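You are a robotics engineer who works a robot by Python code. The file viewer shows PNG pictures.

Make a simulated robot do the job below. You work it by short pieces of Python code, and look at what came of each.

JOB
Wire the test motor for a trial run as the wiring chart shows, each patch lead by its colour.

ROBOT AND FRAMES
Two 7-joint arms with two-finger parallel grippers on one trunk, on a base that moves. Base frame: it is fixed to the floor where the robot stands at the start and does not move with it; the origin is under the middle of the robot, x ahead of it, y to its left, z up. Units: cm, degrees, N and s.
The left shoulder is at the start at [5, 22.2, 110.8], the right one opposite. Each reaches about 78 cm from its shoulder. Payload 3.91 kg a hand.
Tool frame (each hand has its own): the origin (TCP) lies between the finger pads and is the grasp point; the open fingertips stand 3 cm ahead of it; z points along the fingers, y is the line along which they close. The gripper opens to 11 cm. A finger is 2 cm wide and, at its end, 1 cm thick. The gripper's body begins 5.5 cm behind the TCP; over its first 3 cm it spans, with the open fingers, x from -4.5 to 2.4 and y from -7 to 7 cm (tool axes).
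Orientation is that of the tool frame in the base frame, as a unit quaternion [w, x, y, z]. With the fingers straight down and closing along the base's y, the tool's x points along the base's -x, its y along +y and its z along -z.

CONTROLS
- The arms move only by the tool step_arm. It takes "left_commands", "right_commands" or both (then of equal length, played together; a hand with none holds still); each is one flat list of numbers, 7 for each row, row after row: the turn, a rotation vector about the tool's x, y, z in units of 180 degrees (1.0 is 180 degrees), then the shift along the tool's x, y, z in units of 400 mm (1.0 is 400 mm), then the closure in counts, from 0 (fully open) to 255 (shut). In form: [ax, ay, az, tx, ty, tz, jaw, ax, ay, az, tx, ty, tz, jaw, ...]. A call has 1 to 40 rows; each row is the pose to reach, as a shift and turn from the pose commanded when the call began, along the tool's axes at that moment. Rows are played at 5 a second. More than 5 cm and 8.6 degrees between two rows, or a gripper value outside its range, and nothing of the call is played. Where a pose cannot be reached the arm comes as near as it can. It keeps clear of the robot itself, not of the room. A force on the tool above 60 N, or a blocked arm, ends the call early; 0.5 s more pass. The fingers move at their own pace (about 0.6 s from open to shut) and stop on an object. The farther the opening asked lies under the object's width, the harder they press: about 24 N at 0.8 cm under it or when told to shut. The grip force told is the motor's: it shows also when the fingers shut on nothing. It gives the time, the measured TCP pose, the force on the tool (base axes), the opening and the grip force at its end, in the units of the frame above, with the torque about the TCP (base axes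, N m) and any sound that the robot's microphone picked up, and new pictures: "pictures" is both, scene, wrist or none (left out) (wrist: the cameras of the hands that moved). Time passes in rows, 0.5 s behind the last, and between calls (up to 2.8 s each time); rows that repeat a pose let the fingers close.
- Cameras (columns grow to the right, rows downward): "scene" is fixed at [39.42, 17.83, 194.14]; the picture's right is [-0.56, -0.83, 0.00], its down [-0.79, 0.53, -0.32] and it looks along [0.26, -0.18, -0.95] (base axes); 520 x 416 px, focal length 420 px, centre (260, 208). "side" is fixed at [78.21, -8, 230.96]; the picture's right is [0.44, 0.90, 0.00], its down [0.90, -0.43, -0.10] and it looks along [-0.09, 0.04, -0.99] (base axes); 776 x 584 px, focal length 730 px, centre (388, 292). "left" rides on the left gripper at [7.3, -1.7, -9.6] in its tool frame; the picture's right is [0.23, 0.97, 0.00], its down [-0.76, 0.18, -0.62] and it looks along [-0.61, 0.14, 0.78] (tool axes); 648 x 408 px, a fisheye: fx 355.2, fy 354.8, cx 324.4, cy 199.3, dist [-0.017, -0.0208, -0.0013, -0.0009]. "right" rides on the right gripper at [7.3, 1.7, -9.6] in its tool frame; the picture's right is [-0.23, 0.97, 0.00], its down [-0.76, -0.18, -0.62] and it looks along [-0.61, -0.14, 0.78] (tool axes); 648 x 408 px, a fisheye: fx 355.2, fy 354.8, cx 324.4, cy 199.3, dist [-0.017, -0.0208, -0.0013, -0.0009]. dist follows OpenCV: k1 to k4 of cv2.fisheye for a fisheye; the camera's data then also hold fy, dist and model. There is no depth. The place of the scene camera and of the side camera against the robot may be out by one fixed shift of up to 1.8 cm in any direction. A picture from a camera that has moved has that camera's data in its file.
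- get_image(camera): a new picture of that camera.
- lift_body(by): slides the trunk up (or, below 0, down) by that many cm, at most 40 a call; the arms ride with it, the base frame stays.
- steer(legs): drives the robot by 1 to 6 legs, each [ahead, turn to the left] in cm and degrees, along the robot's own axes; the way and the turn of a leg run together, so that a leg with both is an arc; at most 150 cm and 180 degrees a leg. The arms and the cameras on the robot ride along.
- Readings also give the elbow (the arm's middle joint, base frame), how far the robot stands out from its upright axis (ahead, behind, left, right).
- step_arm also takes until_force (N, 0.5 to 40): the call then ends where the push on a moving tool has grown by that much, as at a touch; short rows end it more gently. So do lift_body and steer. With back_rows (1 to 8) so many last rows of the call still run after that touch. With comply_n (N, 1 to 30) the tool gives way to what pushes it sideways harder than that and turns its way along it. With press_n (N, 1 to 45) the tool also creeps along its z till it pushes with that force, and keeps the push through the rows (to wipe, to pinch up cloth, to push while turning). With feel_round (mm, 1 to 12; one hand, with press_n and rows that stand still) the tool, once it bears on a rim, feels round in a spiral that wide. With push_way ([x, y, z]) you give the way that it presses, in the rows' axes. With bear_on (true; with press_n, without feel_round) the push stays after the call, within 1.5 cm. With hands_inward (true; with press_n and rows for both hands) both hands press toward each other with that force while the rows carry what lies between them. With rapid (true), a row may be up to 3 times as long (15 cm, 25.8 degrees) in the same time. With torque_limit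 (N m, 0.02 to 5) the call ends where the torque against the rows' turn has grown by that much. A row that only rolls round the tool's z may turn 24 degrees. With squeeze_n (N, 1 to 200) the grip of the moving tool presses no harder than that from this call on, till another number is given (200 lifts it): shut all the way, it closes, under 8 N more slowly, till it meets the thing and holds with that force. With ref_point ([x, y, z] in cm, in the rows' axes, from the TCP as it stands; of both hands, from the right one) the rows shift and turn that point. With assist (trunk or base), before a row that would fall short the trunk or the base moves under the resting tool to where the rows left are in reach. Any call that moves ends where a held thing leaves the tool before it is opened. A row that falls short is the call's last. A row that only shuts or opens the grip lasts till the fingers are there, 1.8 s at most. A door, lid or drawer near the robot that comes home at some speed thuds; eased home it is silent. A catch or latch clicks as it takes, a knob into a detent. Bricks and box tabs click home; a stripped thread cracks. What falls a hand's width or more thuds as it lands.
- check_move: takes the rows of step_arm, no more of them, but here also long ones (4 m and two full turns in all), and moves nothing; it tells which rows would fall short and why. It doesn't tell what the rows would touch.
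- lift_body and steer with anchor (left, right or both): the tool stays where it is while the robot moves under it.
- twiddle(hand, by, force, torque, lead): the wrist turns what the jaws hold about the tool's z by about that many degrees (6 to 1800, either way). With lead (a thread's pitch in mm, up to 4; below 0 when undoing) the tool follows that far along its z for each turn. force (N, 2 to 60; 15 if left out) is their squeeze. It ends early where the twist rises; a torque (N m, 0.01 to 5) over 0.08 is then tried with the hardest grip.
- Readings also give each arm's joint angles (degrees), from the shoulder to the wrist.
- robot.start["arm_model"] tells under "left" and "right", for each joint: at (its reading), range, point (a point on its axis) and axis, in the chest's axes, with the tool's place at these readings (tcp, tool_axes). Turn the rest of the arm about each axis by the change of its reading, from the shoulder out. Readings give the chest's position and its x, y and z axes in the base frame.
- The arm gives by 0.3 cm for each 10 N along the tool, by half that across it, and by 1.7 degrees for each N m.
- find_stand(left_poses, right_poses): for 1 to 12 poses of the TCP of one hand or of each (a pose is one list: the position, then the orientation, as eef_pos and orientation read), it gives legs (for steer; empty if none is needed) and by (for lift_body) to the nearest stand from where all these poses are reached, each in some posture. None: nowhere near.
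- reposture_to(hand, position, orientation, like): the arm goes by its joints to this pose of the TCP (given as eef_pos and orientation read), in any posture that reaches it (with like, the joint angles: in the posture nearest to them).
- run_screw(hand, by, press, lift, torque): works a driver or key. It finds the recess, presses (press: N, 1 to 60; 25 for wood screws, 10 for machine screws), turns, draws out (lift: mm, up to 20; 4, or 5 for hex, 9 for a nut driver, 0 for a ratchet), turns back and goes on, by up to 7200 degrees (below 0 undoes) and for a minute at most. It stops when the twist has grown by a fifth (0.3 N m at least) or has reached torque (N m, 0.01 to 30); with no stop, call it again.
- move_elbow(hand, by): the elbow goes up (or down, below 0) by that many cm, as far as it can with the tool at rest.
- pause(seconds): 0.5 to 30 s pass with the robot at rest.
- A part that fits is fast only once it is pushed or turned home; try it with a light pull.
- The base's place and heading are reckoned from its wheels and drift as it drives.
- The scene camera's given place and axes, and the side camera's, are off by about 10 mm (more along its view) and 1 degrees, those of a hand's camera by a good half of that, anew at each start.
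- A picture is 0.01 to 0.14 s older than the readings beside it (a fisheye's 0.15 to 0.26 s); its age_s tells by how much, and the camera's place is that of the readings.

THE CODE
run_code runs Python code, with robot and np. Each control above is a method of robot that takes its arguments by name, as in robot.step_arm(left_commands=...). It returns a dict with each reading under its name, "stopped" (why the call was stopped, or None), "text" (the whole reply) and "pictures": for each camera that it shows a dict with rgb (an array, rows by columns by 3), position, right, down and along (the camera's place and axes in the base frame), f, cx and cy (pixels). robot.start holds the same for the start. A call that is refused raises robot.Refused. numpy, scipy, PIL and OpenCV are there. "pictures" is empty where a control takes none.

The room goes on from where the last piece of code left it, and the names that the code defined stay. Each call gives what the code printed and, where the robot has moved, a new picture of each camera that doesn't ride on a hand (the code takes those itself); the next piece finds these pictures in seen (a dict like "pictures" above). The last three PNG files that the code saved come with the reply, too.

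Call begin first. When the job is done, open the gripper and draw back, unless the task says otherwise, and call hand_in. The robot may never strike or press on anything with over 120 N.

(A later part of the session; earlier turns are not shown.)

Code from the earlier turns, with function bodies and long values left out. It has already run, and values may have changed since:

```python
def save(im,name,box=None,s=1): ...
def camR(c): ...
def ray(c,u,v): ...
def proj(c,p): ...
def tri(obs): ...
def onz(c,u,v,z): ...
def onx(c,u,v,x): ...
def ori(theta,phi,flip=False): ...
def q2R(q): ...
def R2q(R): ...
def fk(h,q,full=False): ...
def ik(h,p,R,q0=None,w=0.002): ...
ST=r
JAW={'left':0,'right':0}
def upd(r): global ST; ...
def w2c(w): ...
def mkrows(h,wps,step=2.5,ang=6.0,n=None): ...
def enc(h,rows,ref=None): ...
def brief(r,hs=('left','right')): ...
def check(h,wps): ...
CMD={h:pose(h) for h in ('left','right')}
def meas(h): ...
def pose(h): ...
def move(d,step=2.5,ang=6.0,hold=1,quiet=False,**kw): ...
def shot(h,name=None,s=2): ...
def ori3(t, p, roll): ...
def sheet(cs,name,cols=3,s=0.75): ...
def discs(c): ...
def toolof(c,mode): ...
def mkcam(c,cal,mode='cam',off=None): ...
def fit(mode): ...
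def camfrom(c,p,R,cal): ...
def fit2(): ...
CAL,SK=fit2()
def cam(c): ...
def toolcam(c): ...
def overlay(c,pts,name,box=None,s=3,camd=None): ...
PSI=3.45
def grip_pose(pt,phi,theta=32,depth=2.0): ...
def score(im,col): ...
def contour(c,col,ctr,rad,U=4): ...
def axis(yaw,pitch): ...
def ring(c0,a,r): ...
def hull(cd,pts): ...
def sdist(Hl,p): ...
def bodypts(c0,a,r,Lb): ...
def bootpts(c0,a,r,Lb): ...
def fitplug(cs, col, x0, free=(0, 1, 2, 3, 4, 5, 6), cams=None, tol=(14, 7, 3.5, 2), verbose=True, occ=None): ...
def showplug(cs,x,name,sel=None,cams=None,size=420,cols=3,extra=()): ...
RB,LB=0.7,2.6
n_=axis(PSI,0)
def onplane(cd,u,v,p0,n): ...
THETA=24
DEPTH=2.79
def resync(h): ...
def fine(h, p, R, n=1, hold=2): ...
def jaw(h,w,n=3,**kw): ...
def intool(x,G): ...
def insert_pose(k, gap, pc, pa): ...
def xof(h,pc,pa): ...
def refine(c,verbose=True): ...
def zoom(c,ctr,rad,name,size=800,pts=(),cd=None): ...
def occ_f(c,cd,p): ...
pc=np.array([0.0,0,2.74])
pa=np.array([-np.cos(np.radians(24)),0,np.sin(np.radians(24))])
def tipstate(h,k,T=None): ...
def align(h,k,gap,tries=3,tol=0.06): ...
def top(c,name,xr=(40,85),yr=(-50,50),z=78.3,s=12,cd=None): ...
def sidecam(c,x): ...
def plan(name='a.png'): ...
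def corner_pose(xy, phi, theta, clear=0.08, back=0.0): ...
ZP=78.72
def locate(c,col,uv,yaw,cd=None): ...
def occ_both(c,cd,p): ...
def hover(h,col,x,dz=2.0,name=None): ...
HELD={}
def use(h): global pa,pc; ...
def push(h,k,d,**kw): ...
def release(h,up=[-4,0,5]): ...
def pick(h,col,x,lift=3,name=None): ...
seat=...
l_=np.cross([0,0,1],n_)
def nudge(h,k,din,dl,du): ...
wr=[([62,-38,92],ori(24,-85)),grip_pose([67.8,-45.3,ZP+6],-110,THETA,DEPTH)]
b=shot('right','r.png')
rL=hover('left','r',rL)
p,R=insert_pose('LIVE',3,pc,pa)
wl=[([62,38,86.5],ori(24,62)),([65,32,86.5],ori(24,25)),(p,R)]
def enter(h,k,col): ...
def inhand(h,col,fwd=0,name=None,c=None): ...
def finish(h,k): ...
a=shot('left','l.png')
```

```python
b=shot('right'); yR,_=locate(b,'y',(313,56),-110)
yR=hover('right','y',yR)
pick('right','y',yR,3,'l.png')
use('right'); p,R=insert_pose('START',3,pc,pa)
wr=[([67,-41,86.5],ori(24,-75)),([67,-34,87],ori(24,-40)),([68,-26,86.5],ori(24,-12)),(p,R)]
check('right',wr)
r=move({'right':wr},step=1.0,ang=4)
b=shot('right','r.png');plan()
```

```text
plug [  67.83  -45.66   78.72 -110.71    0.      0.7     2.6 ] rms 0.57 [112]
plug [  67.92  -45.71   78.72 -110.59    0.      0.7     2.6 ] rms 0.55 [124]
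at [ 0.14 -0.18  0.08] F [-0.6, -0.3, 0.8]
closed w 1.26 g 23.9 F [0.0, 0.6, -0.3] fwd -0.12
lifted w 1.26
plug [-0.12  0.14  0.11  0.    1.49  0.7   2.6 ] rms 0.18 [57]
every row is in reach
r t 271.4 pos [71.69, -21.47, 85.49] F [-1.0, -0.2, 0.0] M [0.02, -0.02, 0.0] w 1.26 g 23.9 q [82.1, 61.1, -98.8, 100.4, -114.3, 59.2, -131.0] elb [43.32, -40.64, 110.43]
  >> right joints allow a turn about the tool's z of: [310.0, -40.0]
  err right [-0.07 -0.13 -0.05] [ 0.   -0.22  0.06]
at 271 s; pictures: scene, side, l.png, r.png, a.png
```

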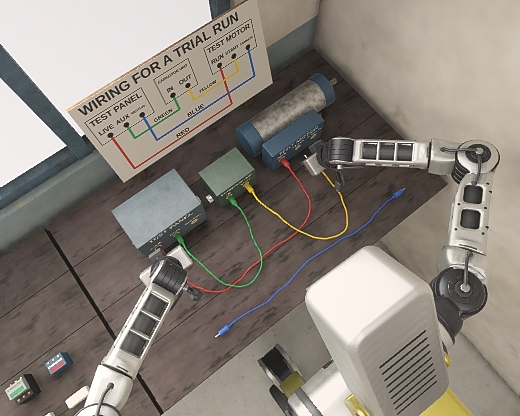

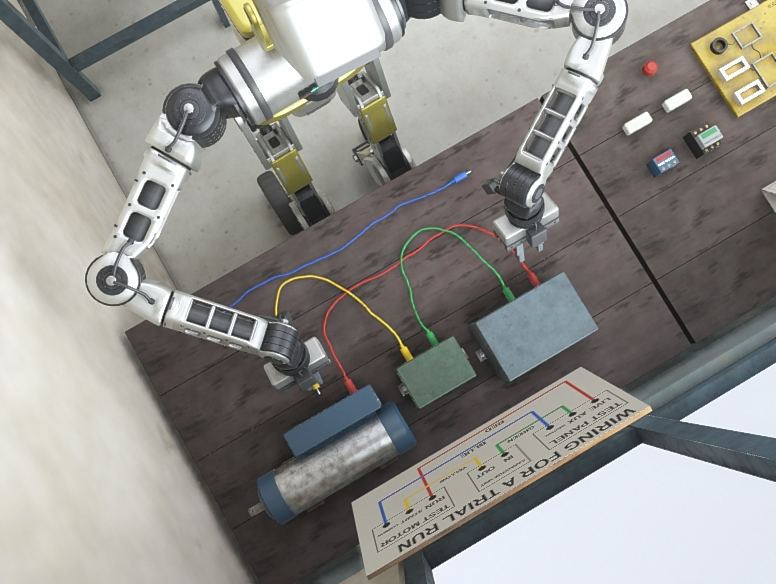

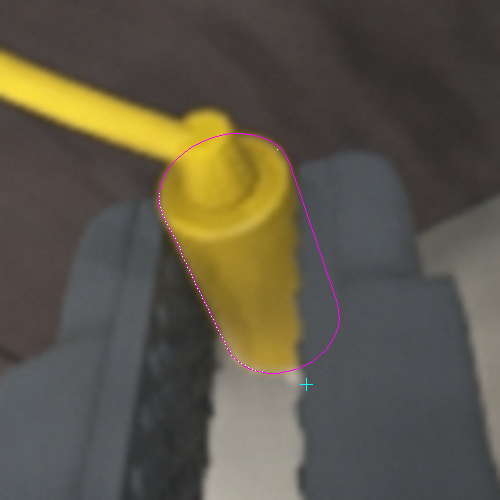

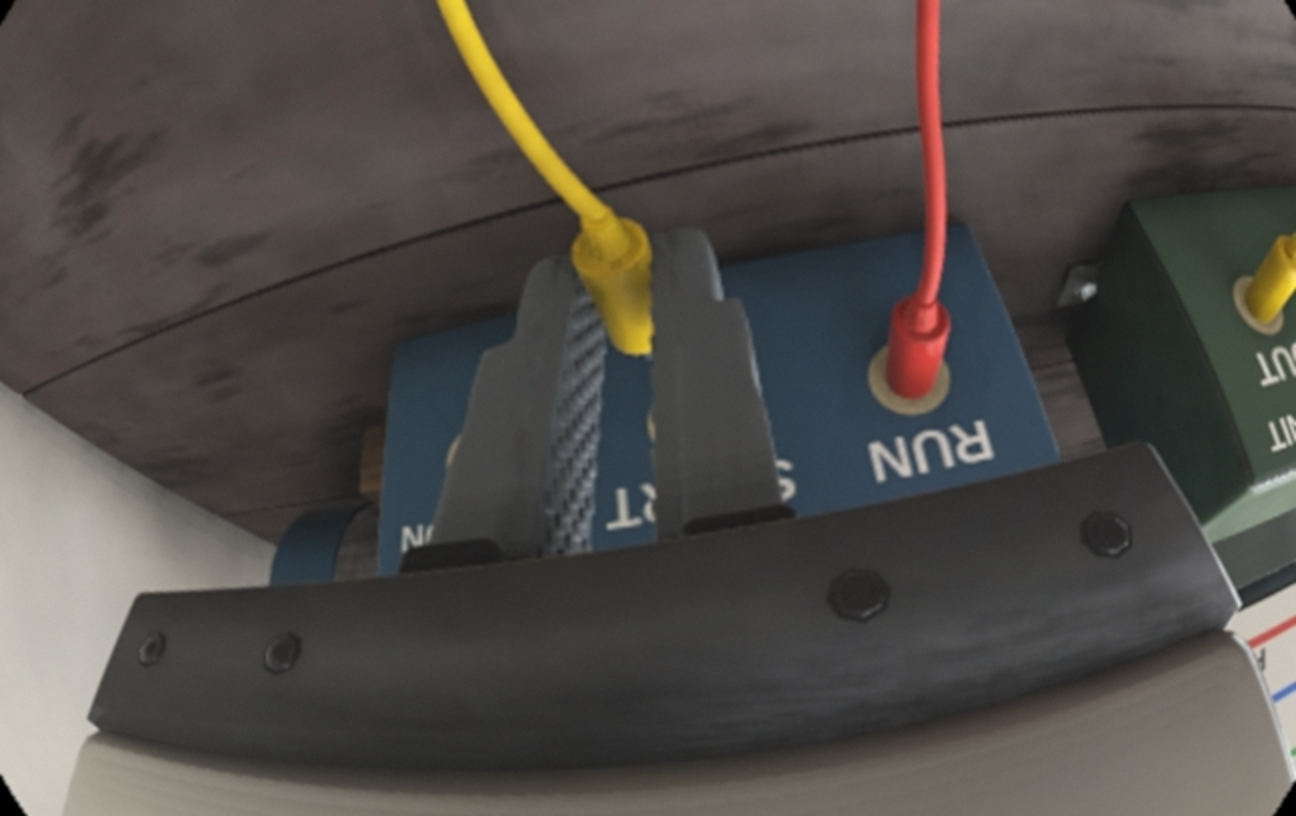

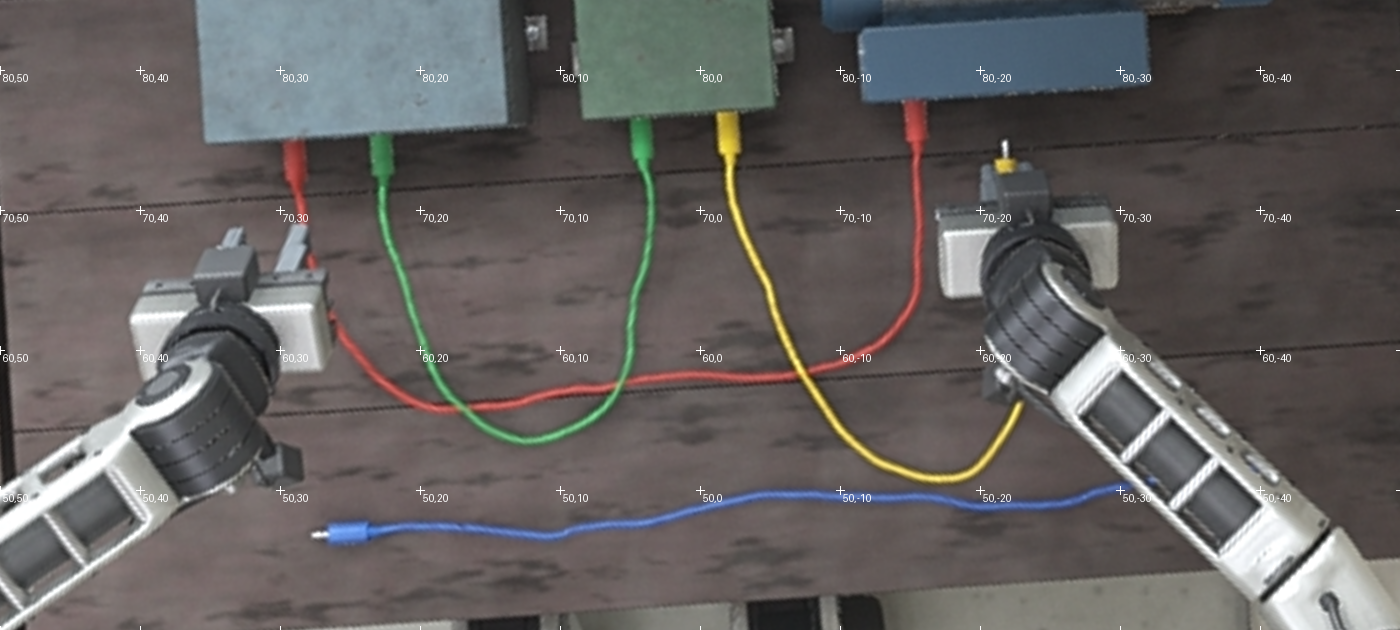

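```python
e=enter('right','START','y')
if e[0]>0.35: print(finish('right','START'))
b=shot('right','r.png')
```

```text
plug [-0.12  0.18  0.09  0.    0.36  0.7   2.6 ] rms 0.52 [56]
no discs
tip [-0.56 -0.04  0.01] [-0.08  0.15]
r t 276.7 pos [75.16, -21.21, 85.56] F [-0.9, 0.6, -0.5] M [0.0, 0.05, 0.03] w 1.26 g 24.2 q [81.8, 56.0, -97.6, 91.5, -111.9, 58.1, -135.5] elb [45.53, -38.79, 110.17]
STOPPED stopped in row 13 (right hand): the force on the tool changed by as much as was asked; the commanded pose now lies on the row's line, as far along as the tool got
  >> right joints allow a turn about the tool's z of: [320.0, -40.0] | stopped in row 13 (right hand): the force on the tool changed by as much as was asked; the commanded pose now lies on the row's line, as far along as the tool got
no discs
entered: tip [ 0.44 -0.02  0.  ] [ 0.39 -0.32] F [-0.9, 0.6, -0.5] True
push 0.2 tip [ 0.62 -0.11  0.07] [ 0.39 -0.32] F [-3.19  0.29  0.9 ] w 1.26 [] 
push 0.2 tip [0.64 0.03 0.03] [ 0.39 -0.32] F [-3.52  0.26  1.64] w 1.26 [] 
push 0.2 tip [ 0.69 -0.01 -0.  ] [ 0.12 -0.55] F [-5.4  -0.81  0.96] w 1.26 [] 
push 0.4 tip [ 0.92  0.18 -0.03] [ 0.12 -0.8 ] F [-11.16  -1.46   3.46] w 1.26 [] 
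push 0.3 tip [1.15 0.09 0.05] [ 0.17 -0.66] F [-9.04  0.34  2.21] w 1.26 ['heard: snap'] 
push 0.25 tip [1.16 0.09 0.05] [ 0.26 -0.91] F [-15.54  -1.17   4.23] w 1.26 [] 
push -0.62 tip [1.16 0.09 0.06] [ 0.28 -0.21] F [-0.4  -0.07 -0.47] w 1.26 [] 
push -0.1 tip [1.16 0.1  0.07] [0.3  0.04] F [ 3.22  0.14 -1.22] w 1.26 [] 
pull 3.2 depth 1.16
push 0.3 tip [1.17 0.07 0.05] [ 0.12 -0.33] F [-2.87 -0.69  0.88] w 1.26 [] 
False
at 289 s; pictures: scene, side, a.png, r.png
```

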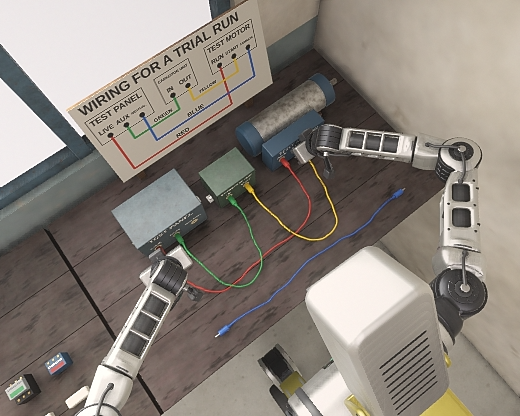

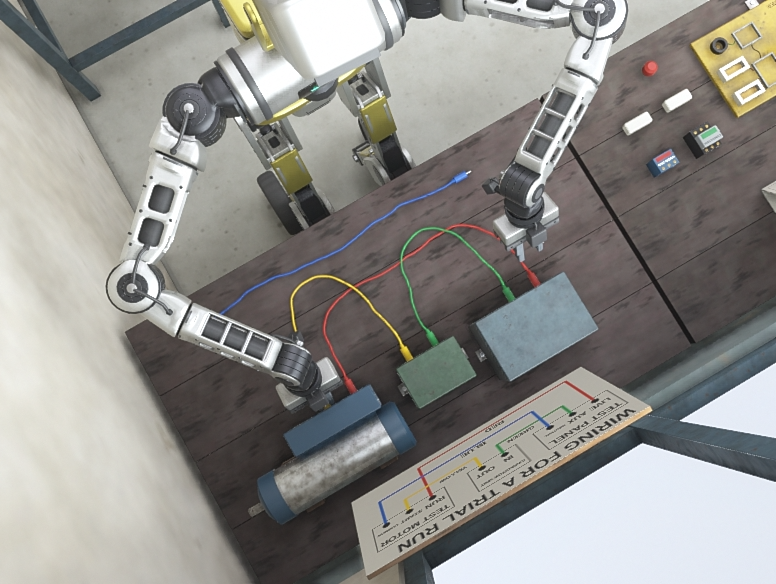

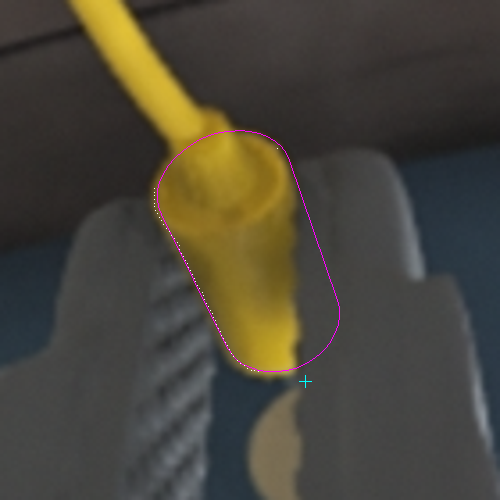

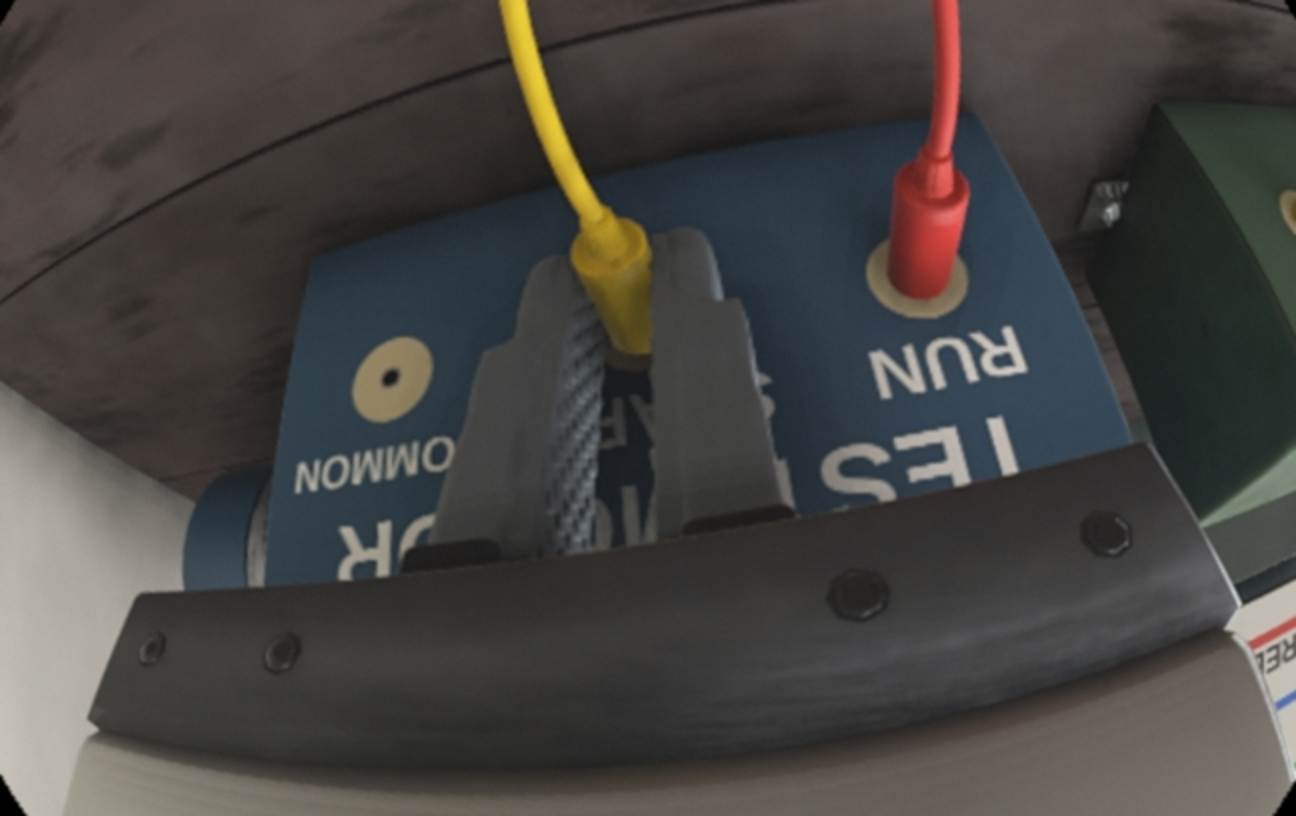

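```python
release('right')
b=shot('right','r.png')
r=move({'right':([71,-25,91.5],ori(18,40))},hold=3)
b2=shot('right','l.png')
def seatfit(cs,k,col):
    x0=[*(SK[k]-n_*LB/2),PSI,0,RB,LB]
    x,sel=fitplug(cs,col,x0,free=(0,1,2),cams=[refine(c,False)[0] for c in cs],tol=(5,3,2),occ=occ_both,verbose=False)
    t=x[:3]+n_*LB/2-SK[k]; print(k,'front face vs socket (in,left,up)',np.array([t@n_,t@l_,t[2]]),[len(s) for s in sel])
seatfit([b,b2],'START','y');seatfit([b,b2],'RUN','r')
zoom(b2,proj(cam(b2),(SK['START']+SK['RUN'])/2-n_),80,'a.png',960)
```

```text
r t 293.6 pos [71.01, -23.67, 91.97] F [-0.1, -1.6, -0.6] M [0.0, 0.05, 0.04] w 2.96 g 0.0 q [87.1, 67.2, -92.3, 98.3, -94.9, 65.8, -172.9] elb [41.02, -41.99, 112.17]
  >> right hand out of reach, approached as far as the arm can: row 6 (row 6: joint 7 at its end (1 is at the shoulder); short by 0.6 cm and 5.0 degrees) | right joints allow a turn about the tool's z of: [340.0, 0.0]
  err right [0.01 1.33 0.47] [ 3.95 -1.53  9.47]
START front face vs socket (in,left,up) [ 0.46 -0.   -0.38] [92, 71]
RUN front face vs socket (in,left,up) [ 1.02  0.25 -0.66] [78, 44]
at 294 s; pictures: scene, side, r.png, l.png, a.png
```

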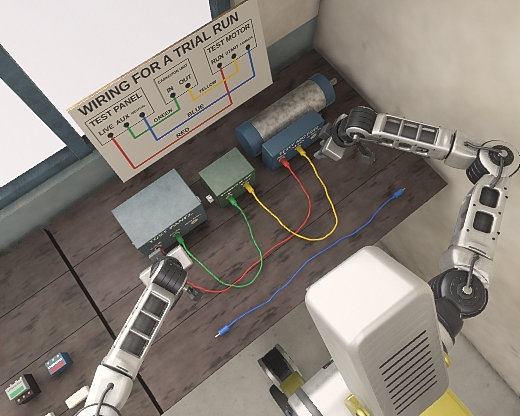

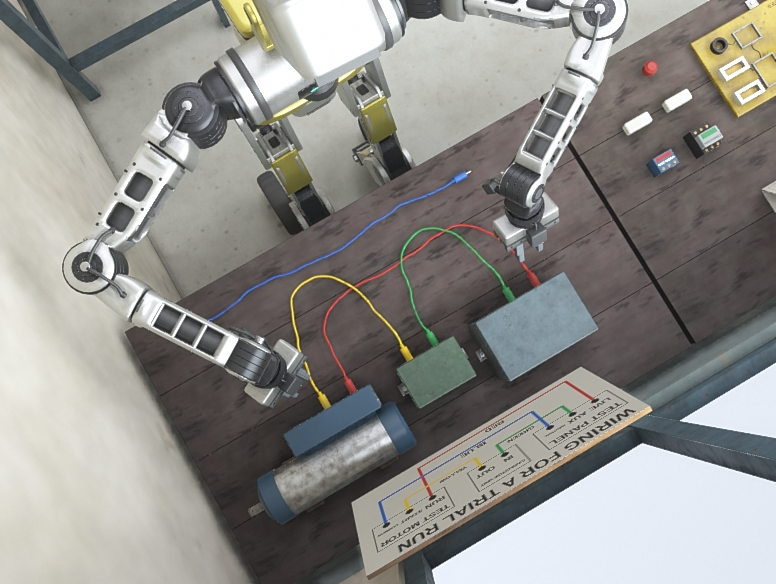

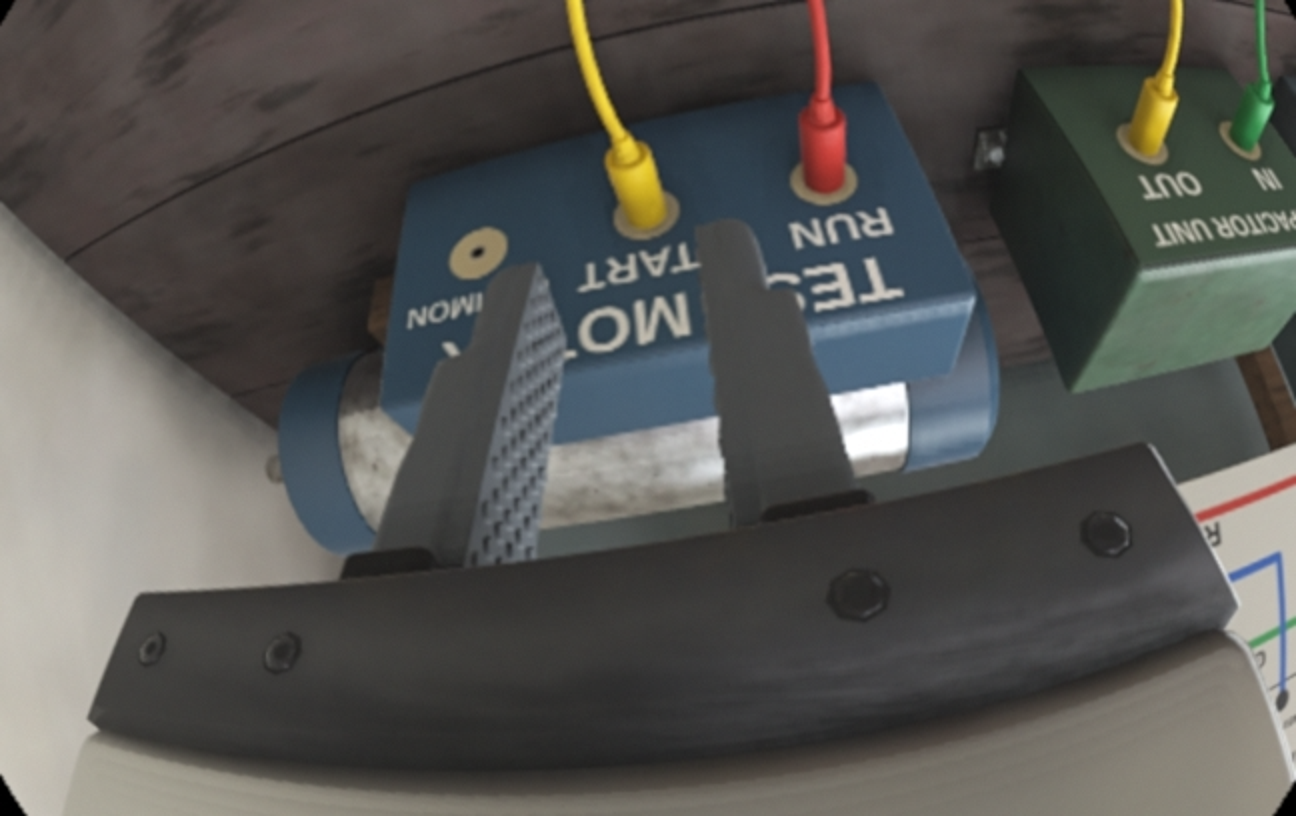

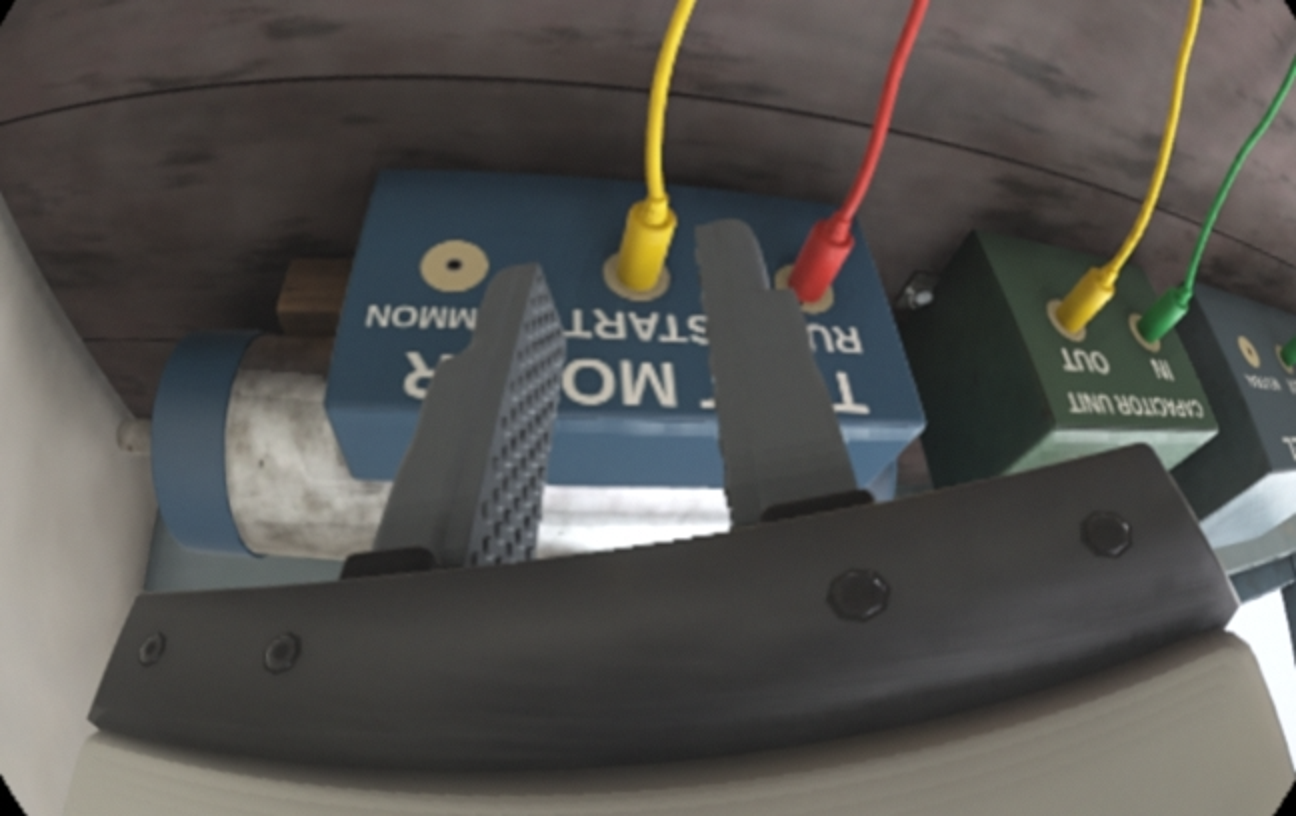

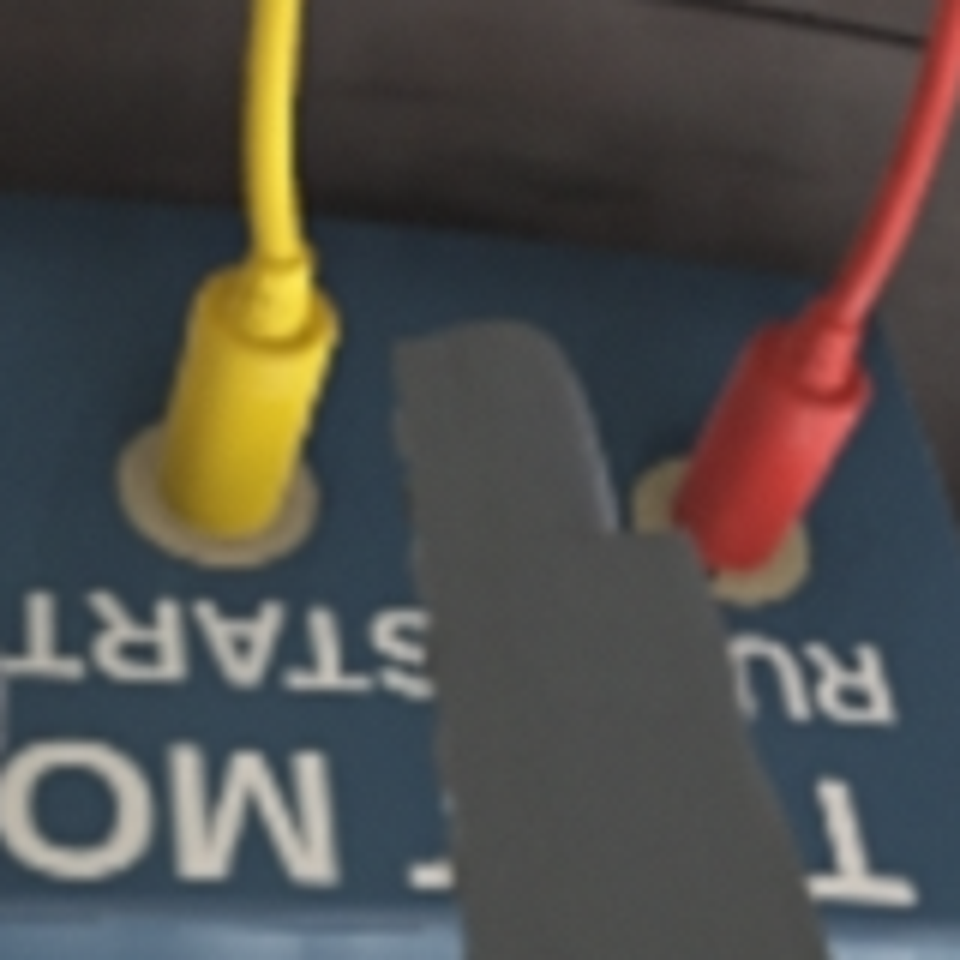

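```python
resync('right')
JAW['left']=JAW['right']=w2c(3.6)
wl=[([57,28,94],ori(24,45)),grip_pose([47,25,ZP+5],92,THETA,DEPTH)]
wr=[([66,-26,95],ori(24,0)),([57,-32,94],ori(24,-50)),grip_pose([51,-38.2,ZP+5],-88,THETA,DEPTH)]
check('left',wl);check('right',wr)
r=move({'left':wl,'right':wr},step=2,hold=3)
a=shot('left','l.png');b=shot('right','r.png')
bL,_=locate(a,'b',proj(cam(a),[47,25,ZP]),92); bR,_=locate(b,'b',proj(cam(b),[51,-38.2,ZP]),-88)
```

```text
every row is in reach
every row is in reach
l t 298.6 pos [47.02, 23.91, 86.26] F [0.2, -1.0, -0.5] M [0.0, 0.04, 0.01] w 3.65 g 0.0 q [94.9, 29.0, -116.5, 126.7, -99.2, 92.2, 5.4] elb [47.14, 42.86, 114.84]
r t 298.6 pos [50.81, -37.01, 86.34] F [0.7, -0.5, -0.5] M [-0.01, 0.0, -0.03] w 3.59 g 0.0 q [74.5, 91.7, -96.3, 127.0, -121.4, 88.5, -46.4] elb [28.93, -46.18, 112.65]
  >> left joints allow a turn about the tool's z of: [170.0, -170.0] | right joints allow a turn about the tool's z of: [210.0, -120.0]
  err left [-0.02  0.04 -0.01] [ 0.16 -0.08 -0.1 ]
  err right [-0.15  0.06  0.07] [-0.13 -0.08  0.12]
plug [47.5  25.32 78.72 92.84  0.    0.7   2.6 ] rms 0.35 [112]
plug [ 51.35 -38.03  78.72 -86.54   0.     0.7    2.6 ] rms 0.44 [117]
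at 299 s; pictures: scene, side, l.png, r.png
```

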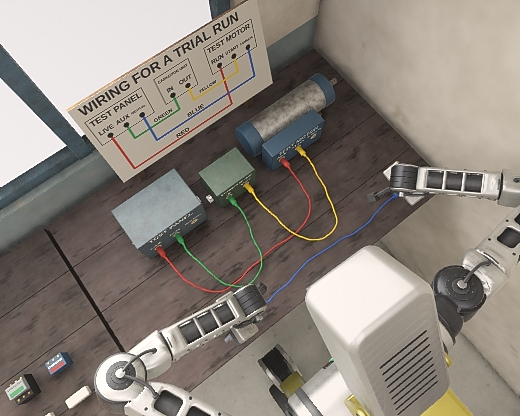

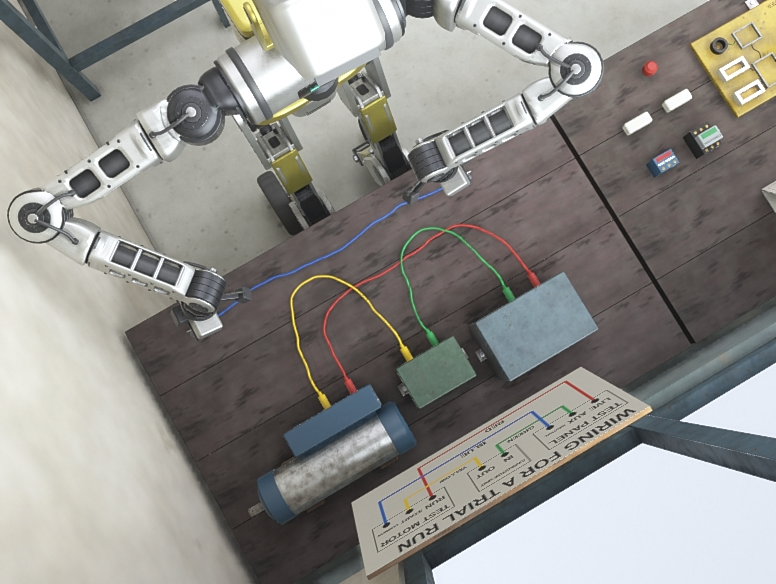

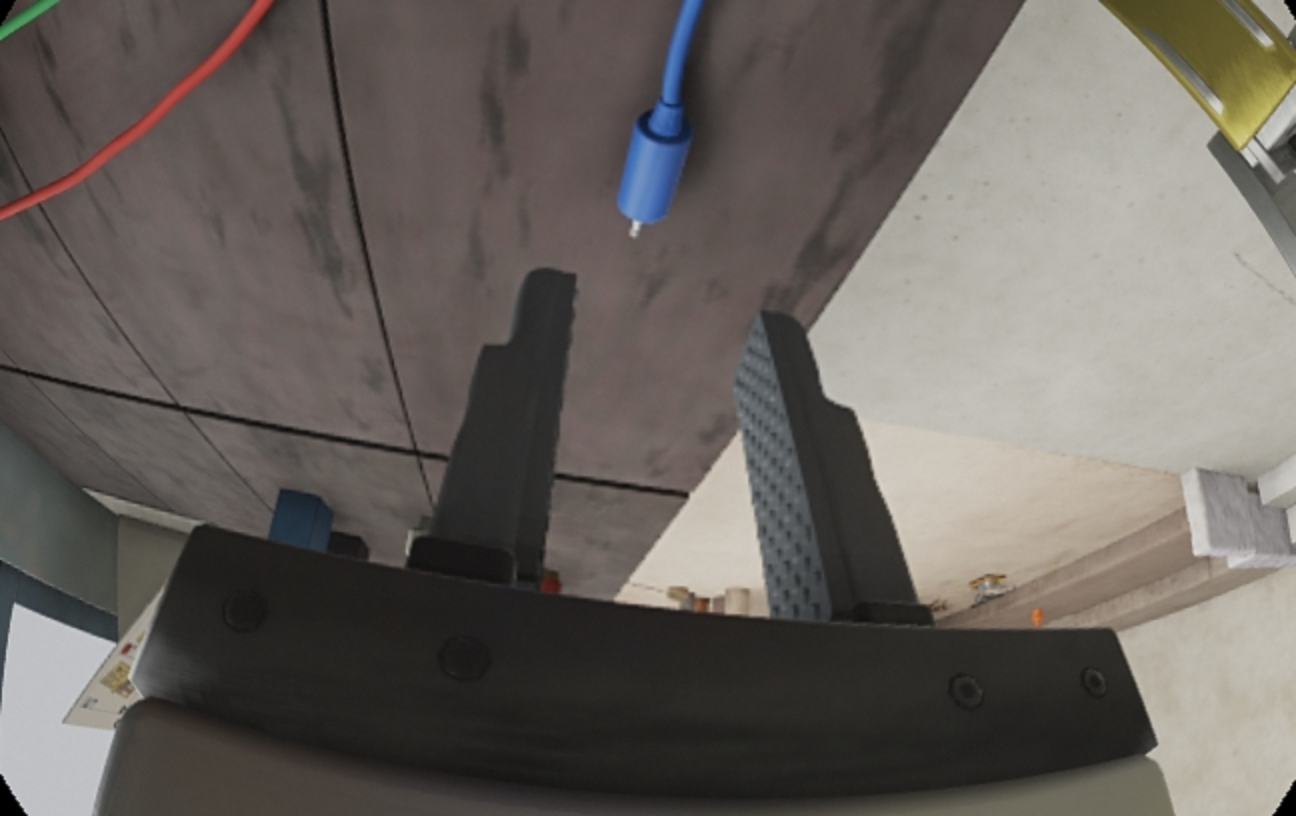

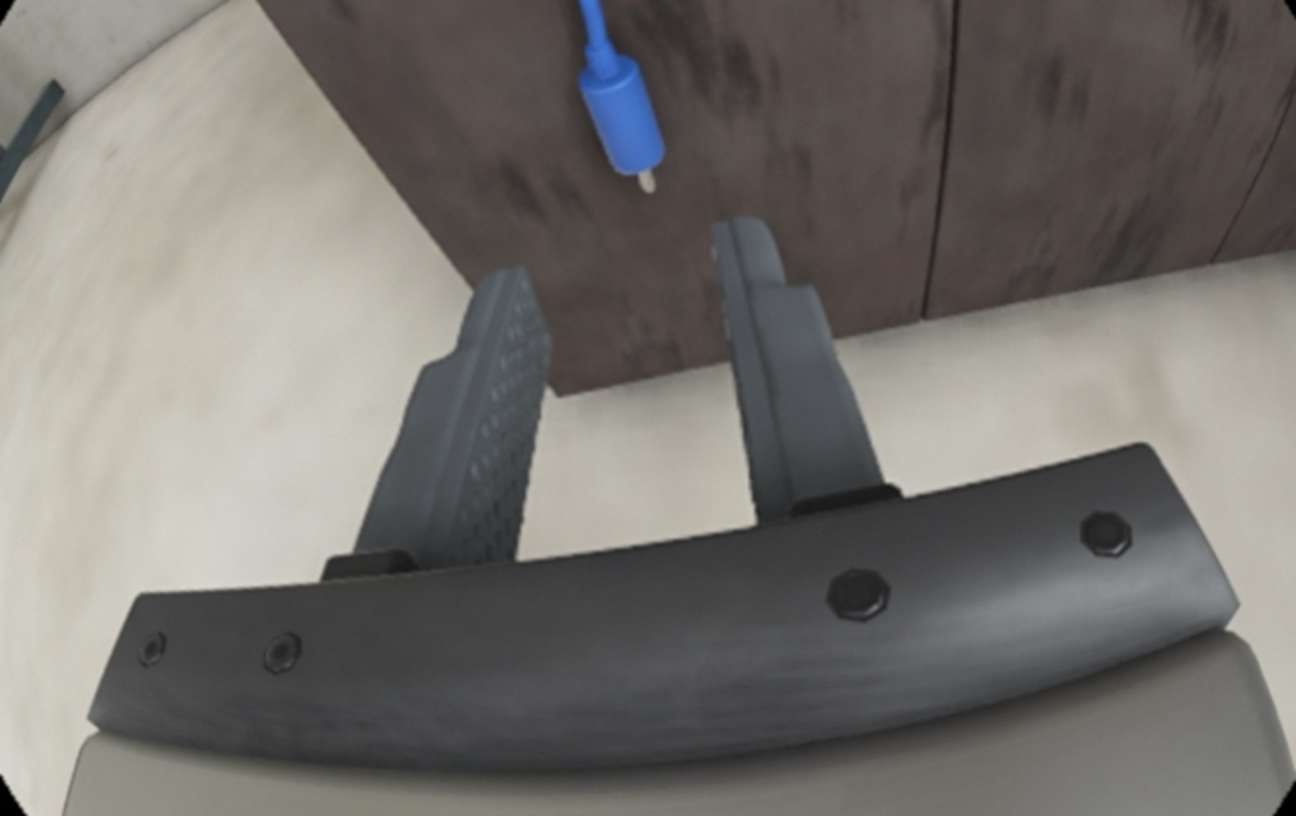

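```python
bL=hover('left','b',bL); pick('left','b',bL,1.0,'l.png')
bR=hover('right','b',bR); pick('right','b',bR,1.0,'r.png')
print(ST['left_contact_force'],ST['right_contact_force'],ST['right_elbow'])
```

```text
plug [47.37 25.16 78.72 93.04  0.    0.7   2.6 ] rms 0.41 [117]
at [-0.1  -0.3  -0.05] F [0.1, -0.6, -0.5]
closed w 1.25 g 23.8 F [0.5, -0.2, 0.3] fwd 0.26
lifted w 1.25
plug [ 0.26 -0.05  0.17  0.   -1.7   0.7   2.6 ] rms 0.34 [47]
plug [ 51.42 -37.98  78.72 -86.73   0.     0.7    2.6 ] rms 0.63 [126]
at [ 0.04 -0.07 -0.08] F [-0.7, -0.6, 0.1]
closed w 1.3 g 23.9 F [-2.8, -0.1, 3.0] fwd -0.04
lifted w 1.3
plug [-0.04  0.16  0.17  0.    0.02  0.7   2.6 ] rms 0.46 [53]
[0.4, -0.1, -0.5] [0.5, -0.1, 0.5] [30.94, -45.82, 111.71]
at 313 s; pictures: scene, side, l.png, r.png
```

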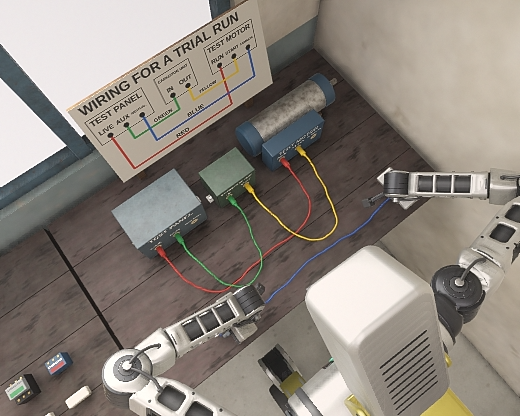

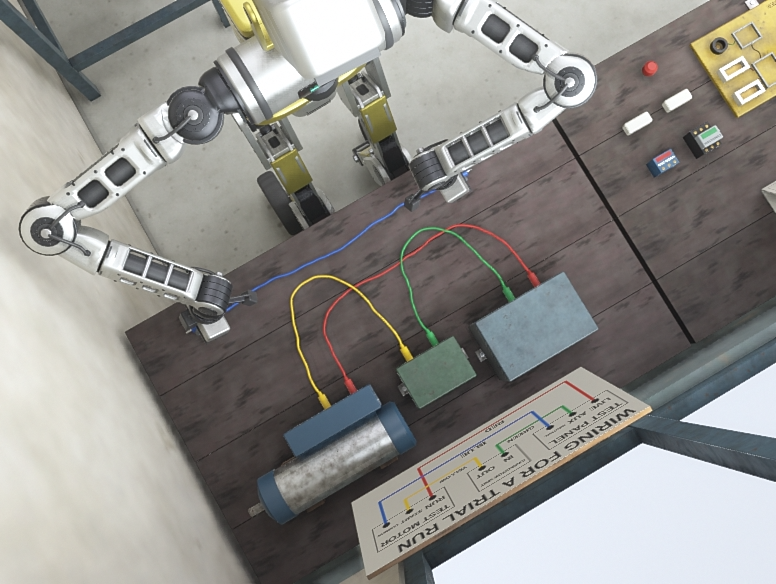

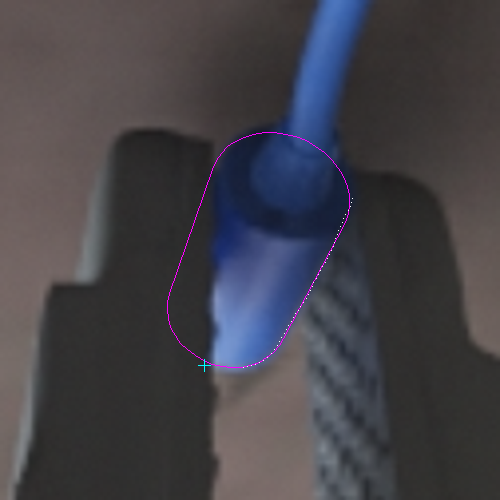

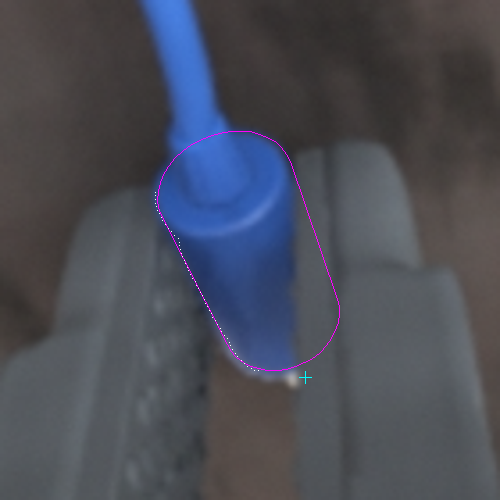

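```python
use('left'); PLf=insert_pose('NEU',3,pc,pa); use('right'); PRf=insert_pose('COM',3,pc,pa)
WL=[([47.3,22,85],ori(24,92)),([48,21,96],ori(24,80)),([57,19,95.5],ori(24,50)),([64,16.5,91],ori(24,18)),PLf]
WR=[([51.3,-35,85],ori(24,-87)),([51.5,-34,96],ori(24,-75)),([60,-31,95.5],ori(24,-42)),([67,-28.5,91],ori(24,-10)),PRf]
check('left',WL);check('right',WR)
for wl,wr in zip(WL,WR):
    n=max(len(mkrows('left',[wl],1.2,4)),len(mkrows('right',[wr],1.2,4)))
    r=move({'left':mkrows('left',[wl],n=n),'right':mkrows('right',[wr],n=n)},hold=0,quiet=True)
    print(r['left_contact_force'],r['right_contact_force'],r['left_gripper_width'],r['right_gripper_width'],r['right_elbow'],[l for l in r['text'].split('\n') if 'reach' in l or 'heard' in l])
    if r['stopped'] or 'out of reach' in r['text']: break
a=shot('left','l.png');b=shot('right','r.png');plan()
```

```text
every row is in reach
every row is in reach
[0.1, 0.6, 0.4] [0.3, -0.4, -1.0] 1.25 1.3 [31.22, -45.97, 112.2] []
[-0.7, 0.1, 0.1] [0.2, 0.6, -0.7] 1.25 1.3 [28.29, -46.6, 113.55] []
[0.3, 0.0, 1.0] [-0.2, 0.8, -0.6] 1.25 1.3 [33.16, -45.61, 112.41] []
[-0.6, 0.2, 0.1] [0.4, -0.3, 0.0] 1.25 1.3 [36.07, -44.57, 111.25] []
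[-0.6, -0.5, -0.4] [1.1, -0.8, -0.1] 1.25 1.3 [40.2, -42.17, 109.7] []
at 323 s; pictures: scene, side, l.png, r.png, a.png
```

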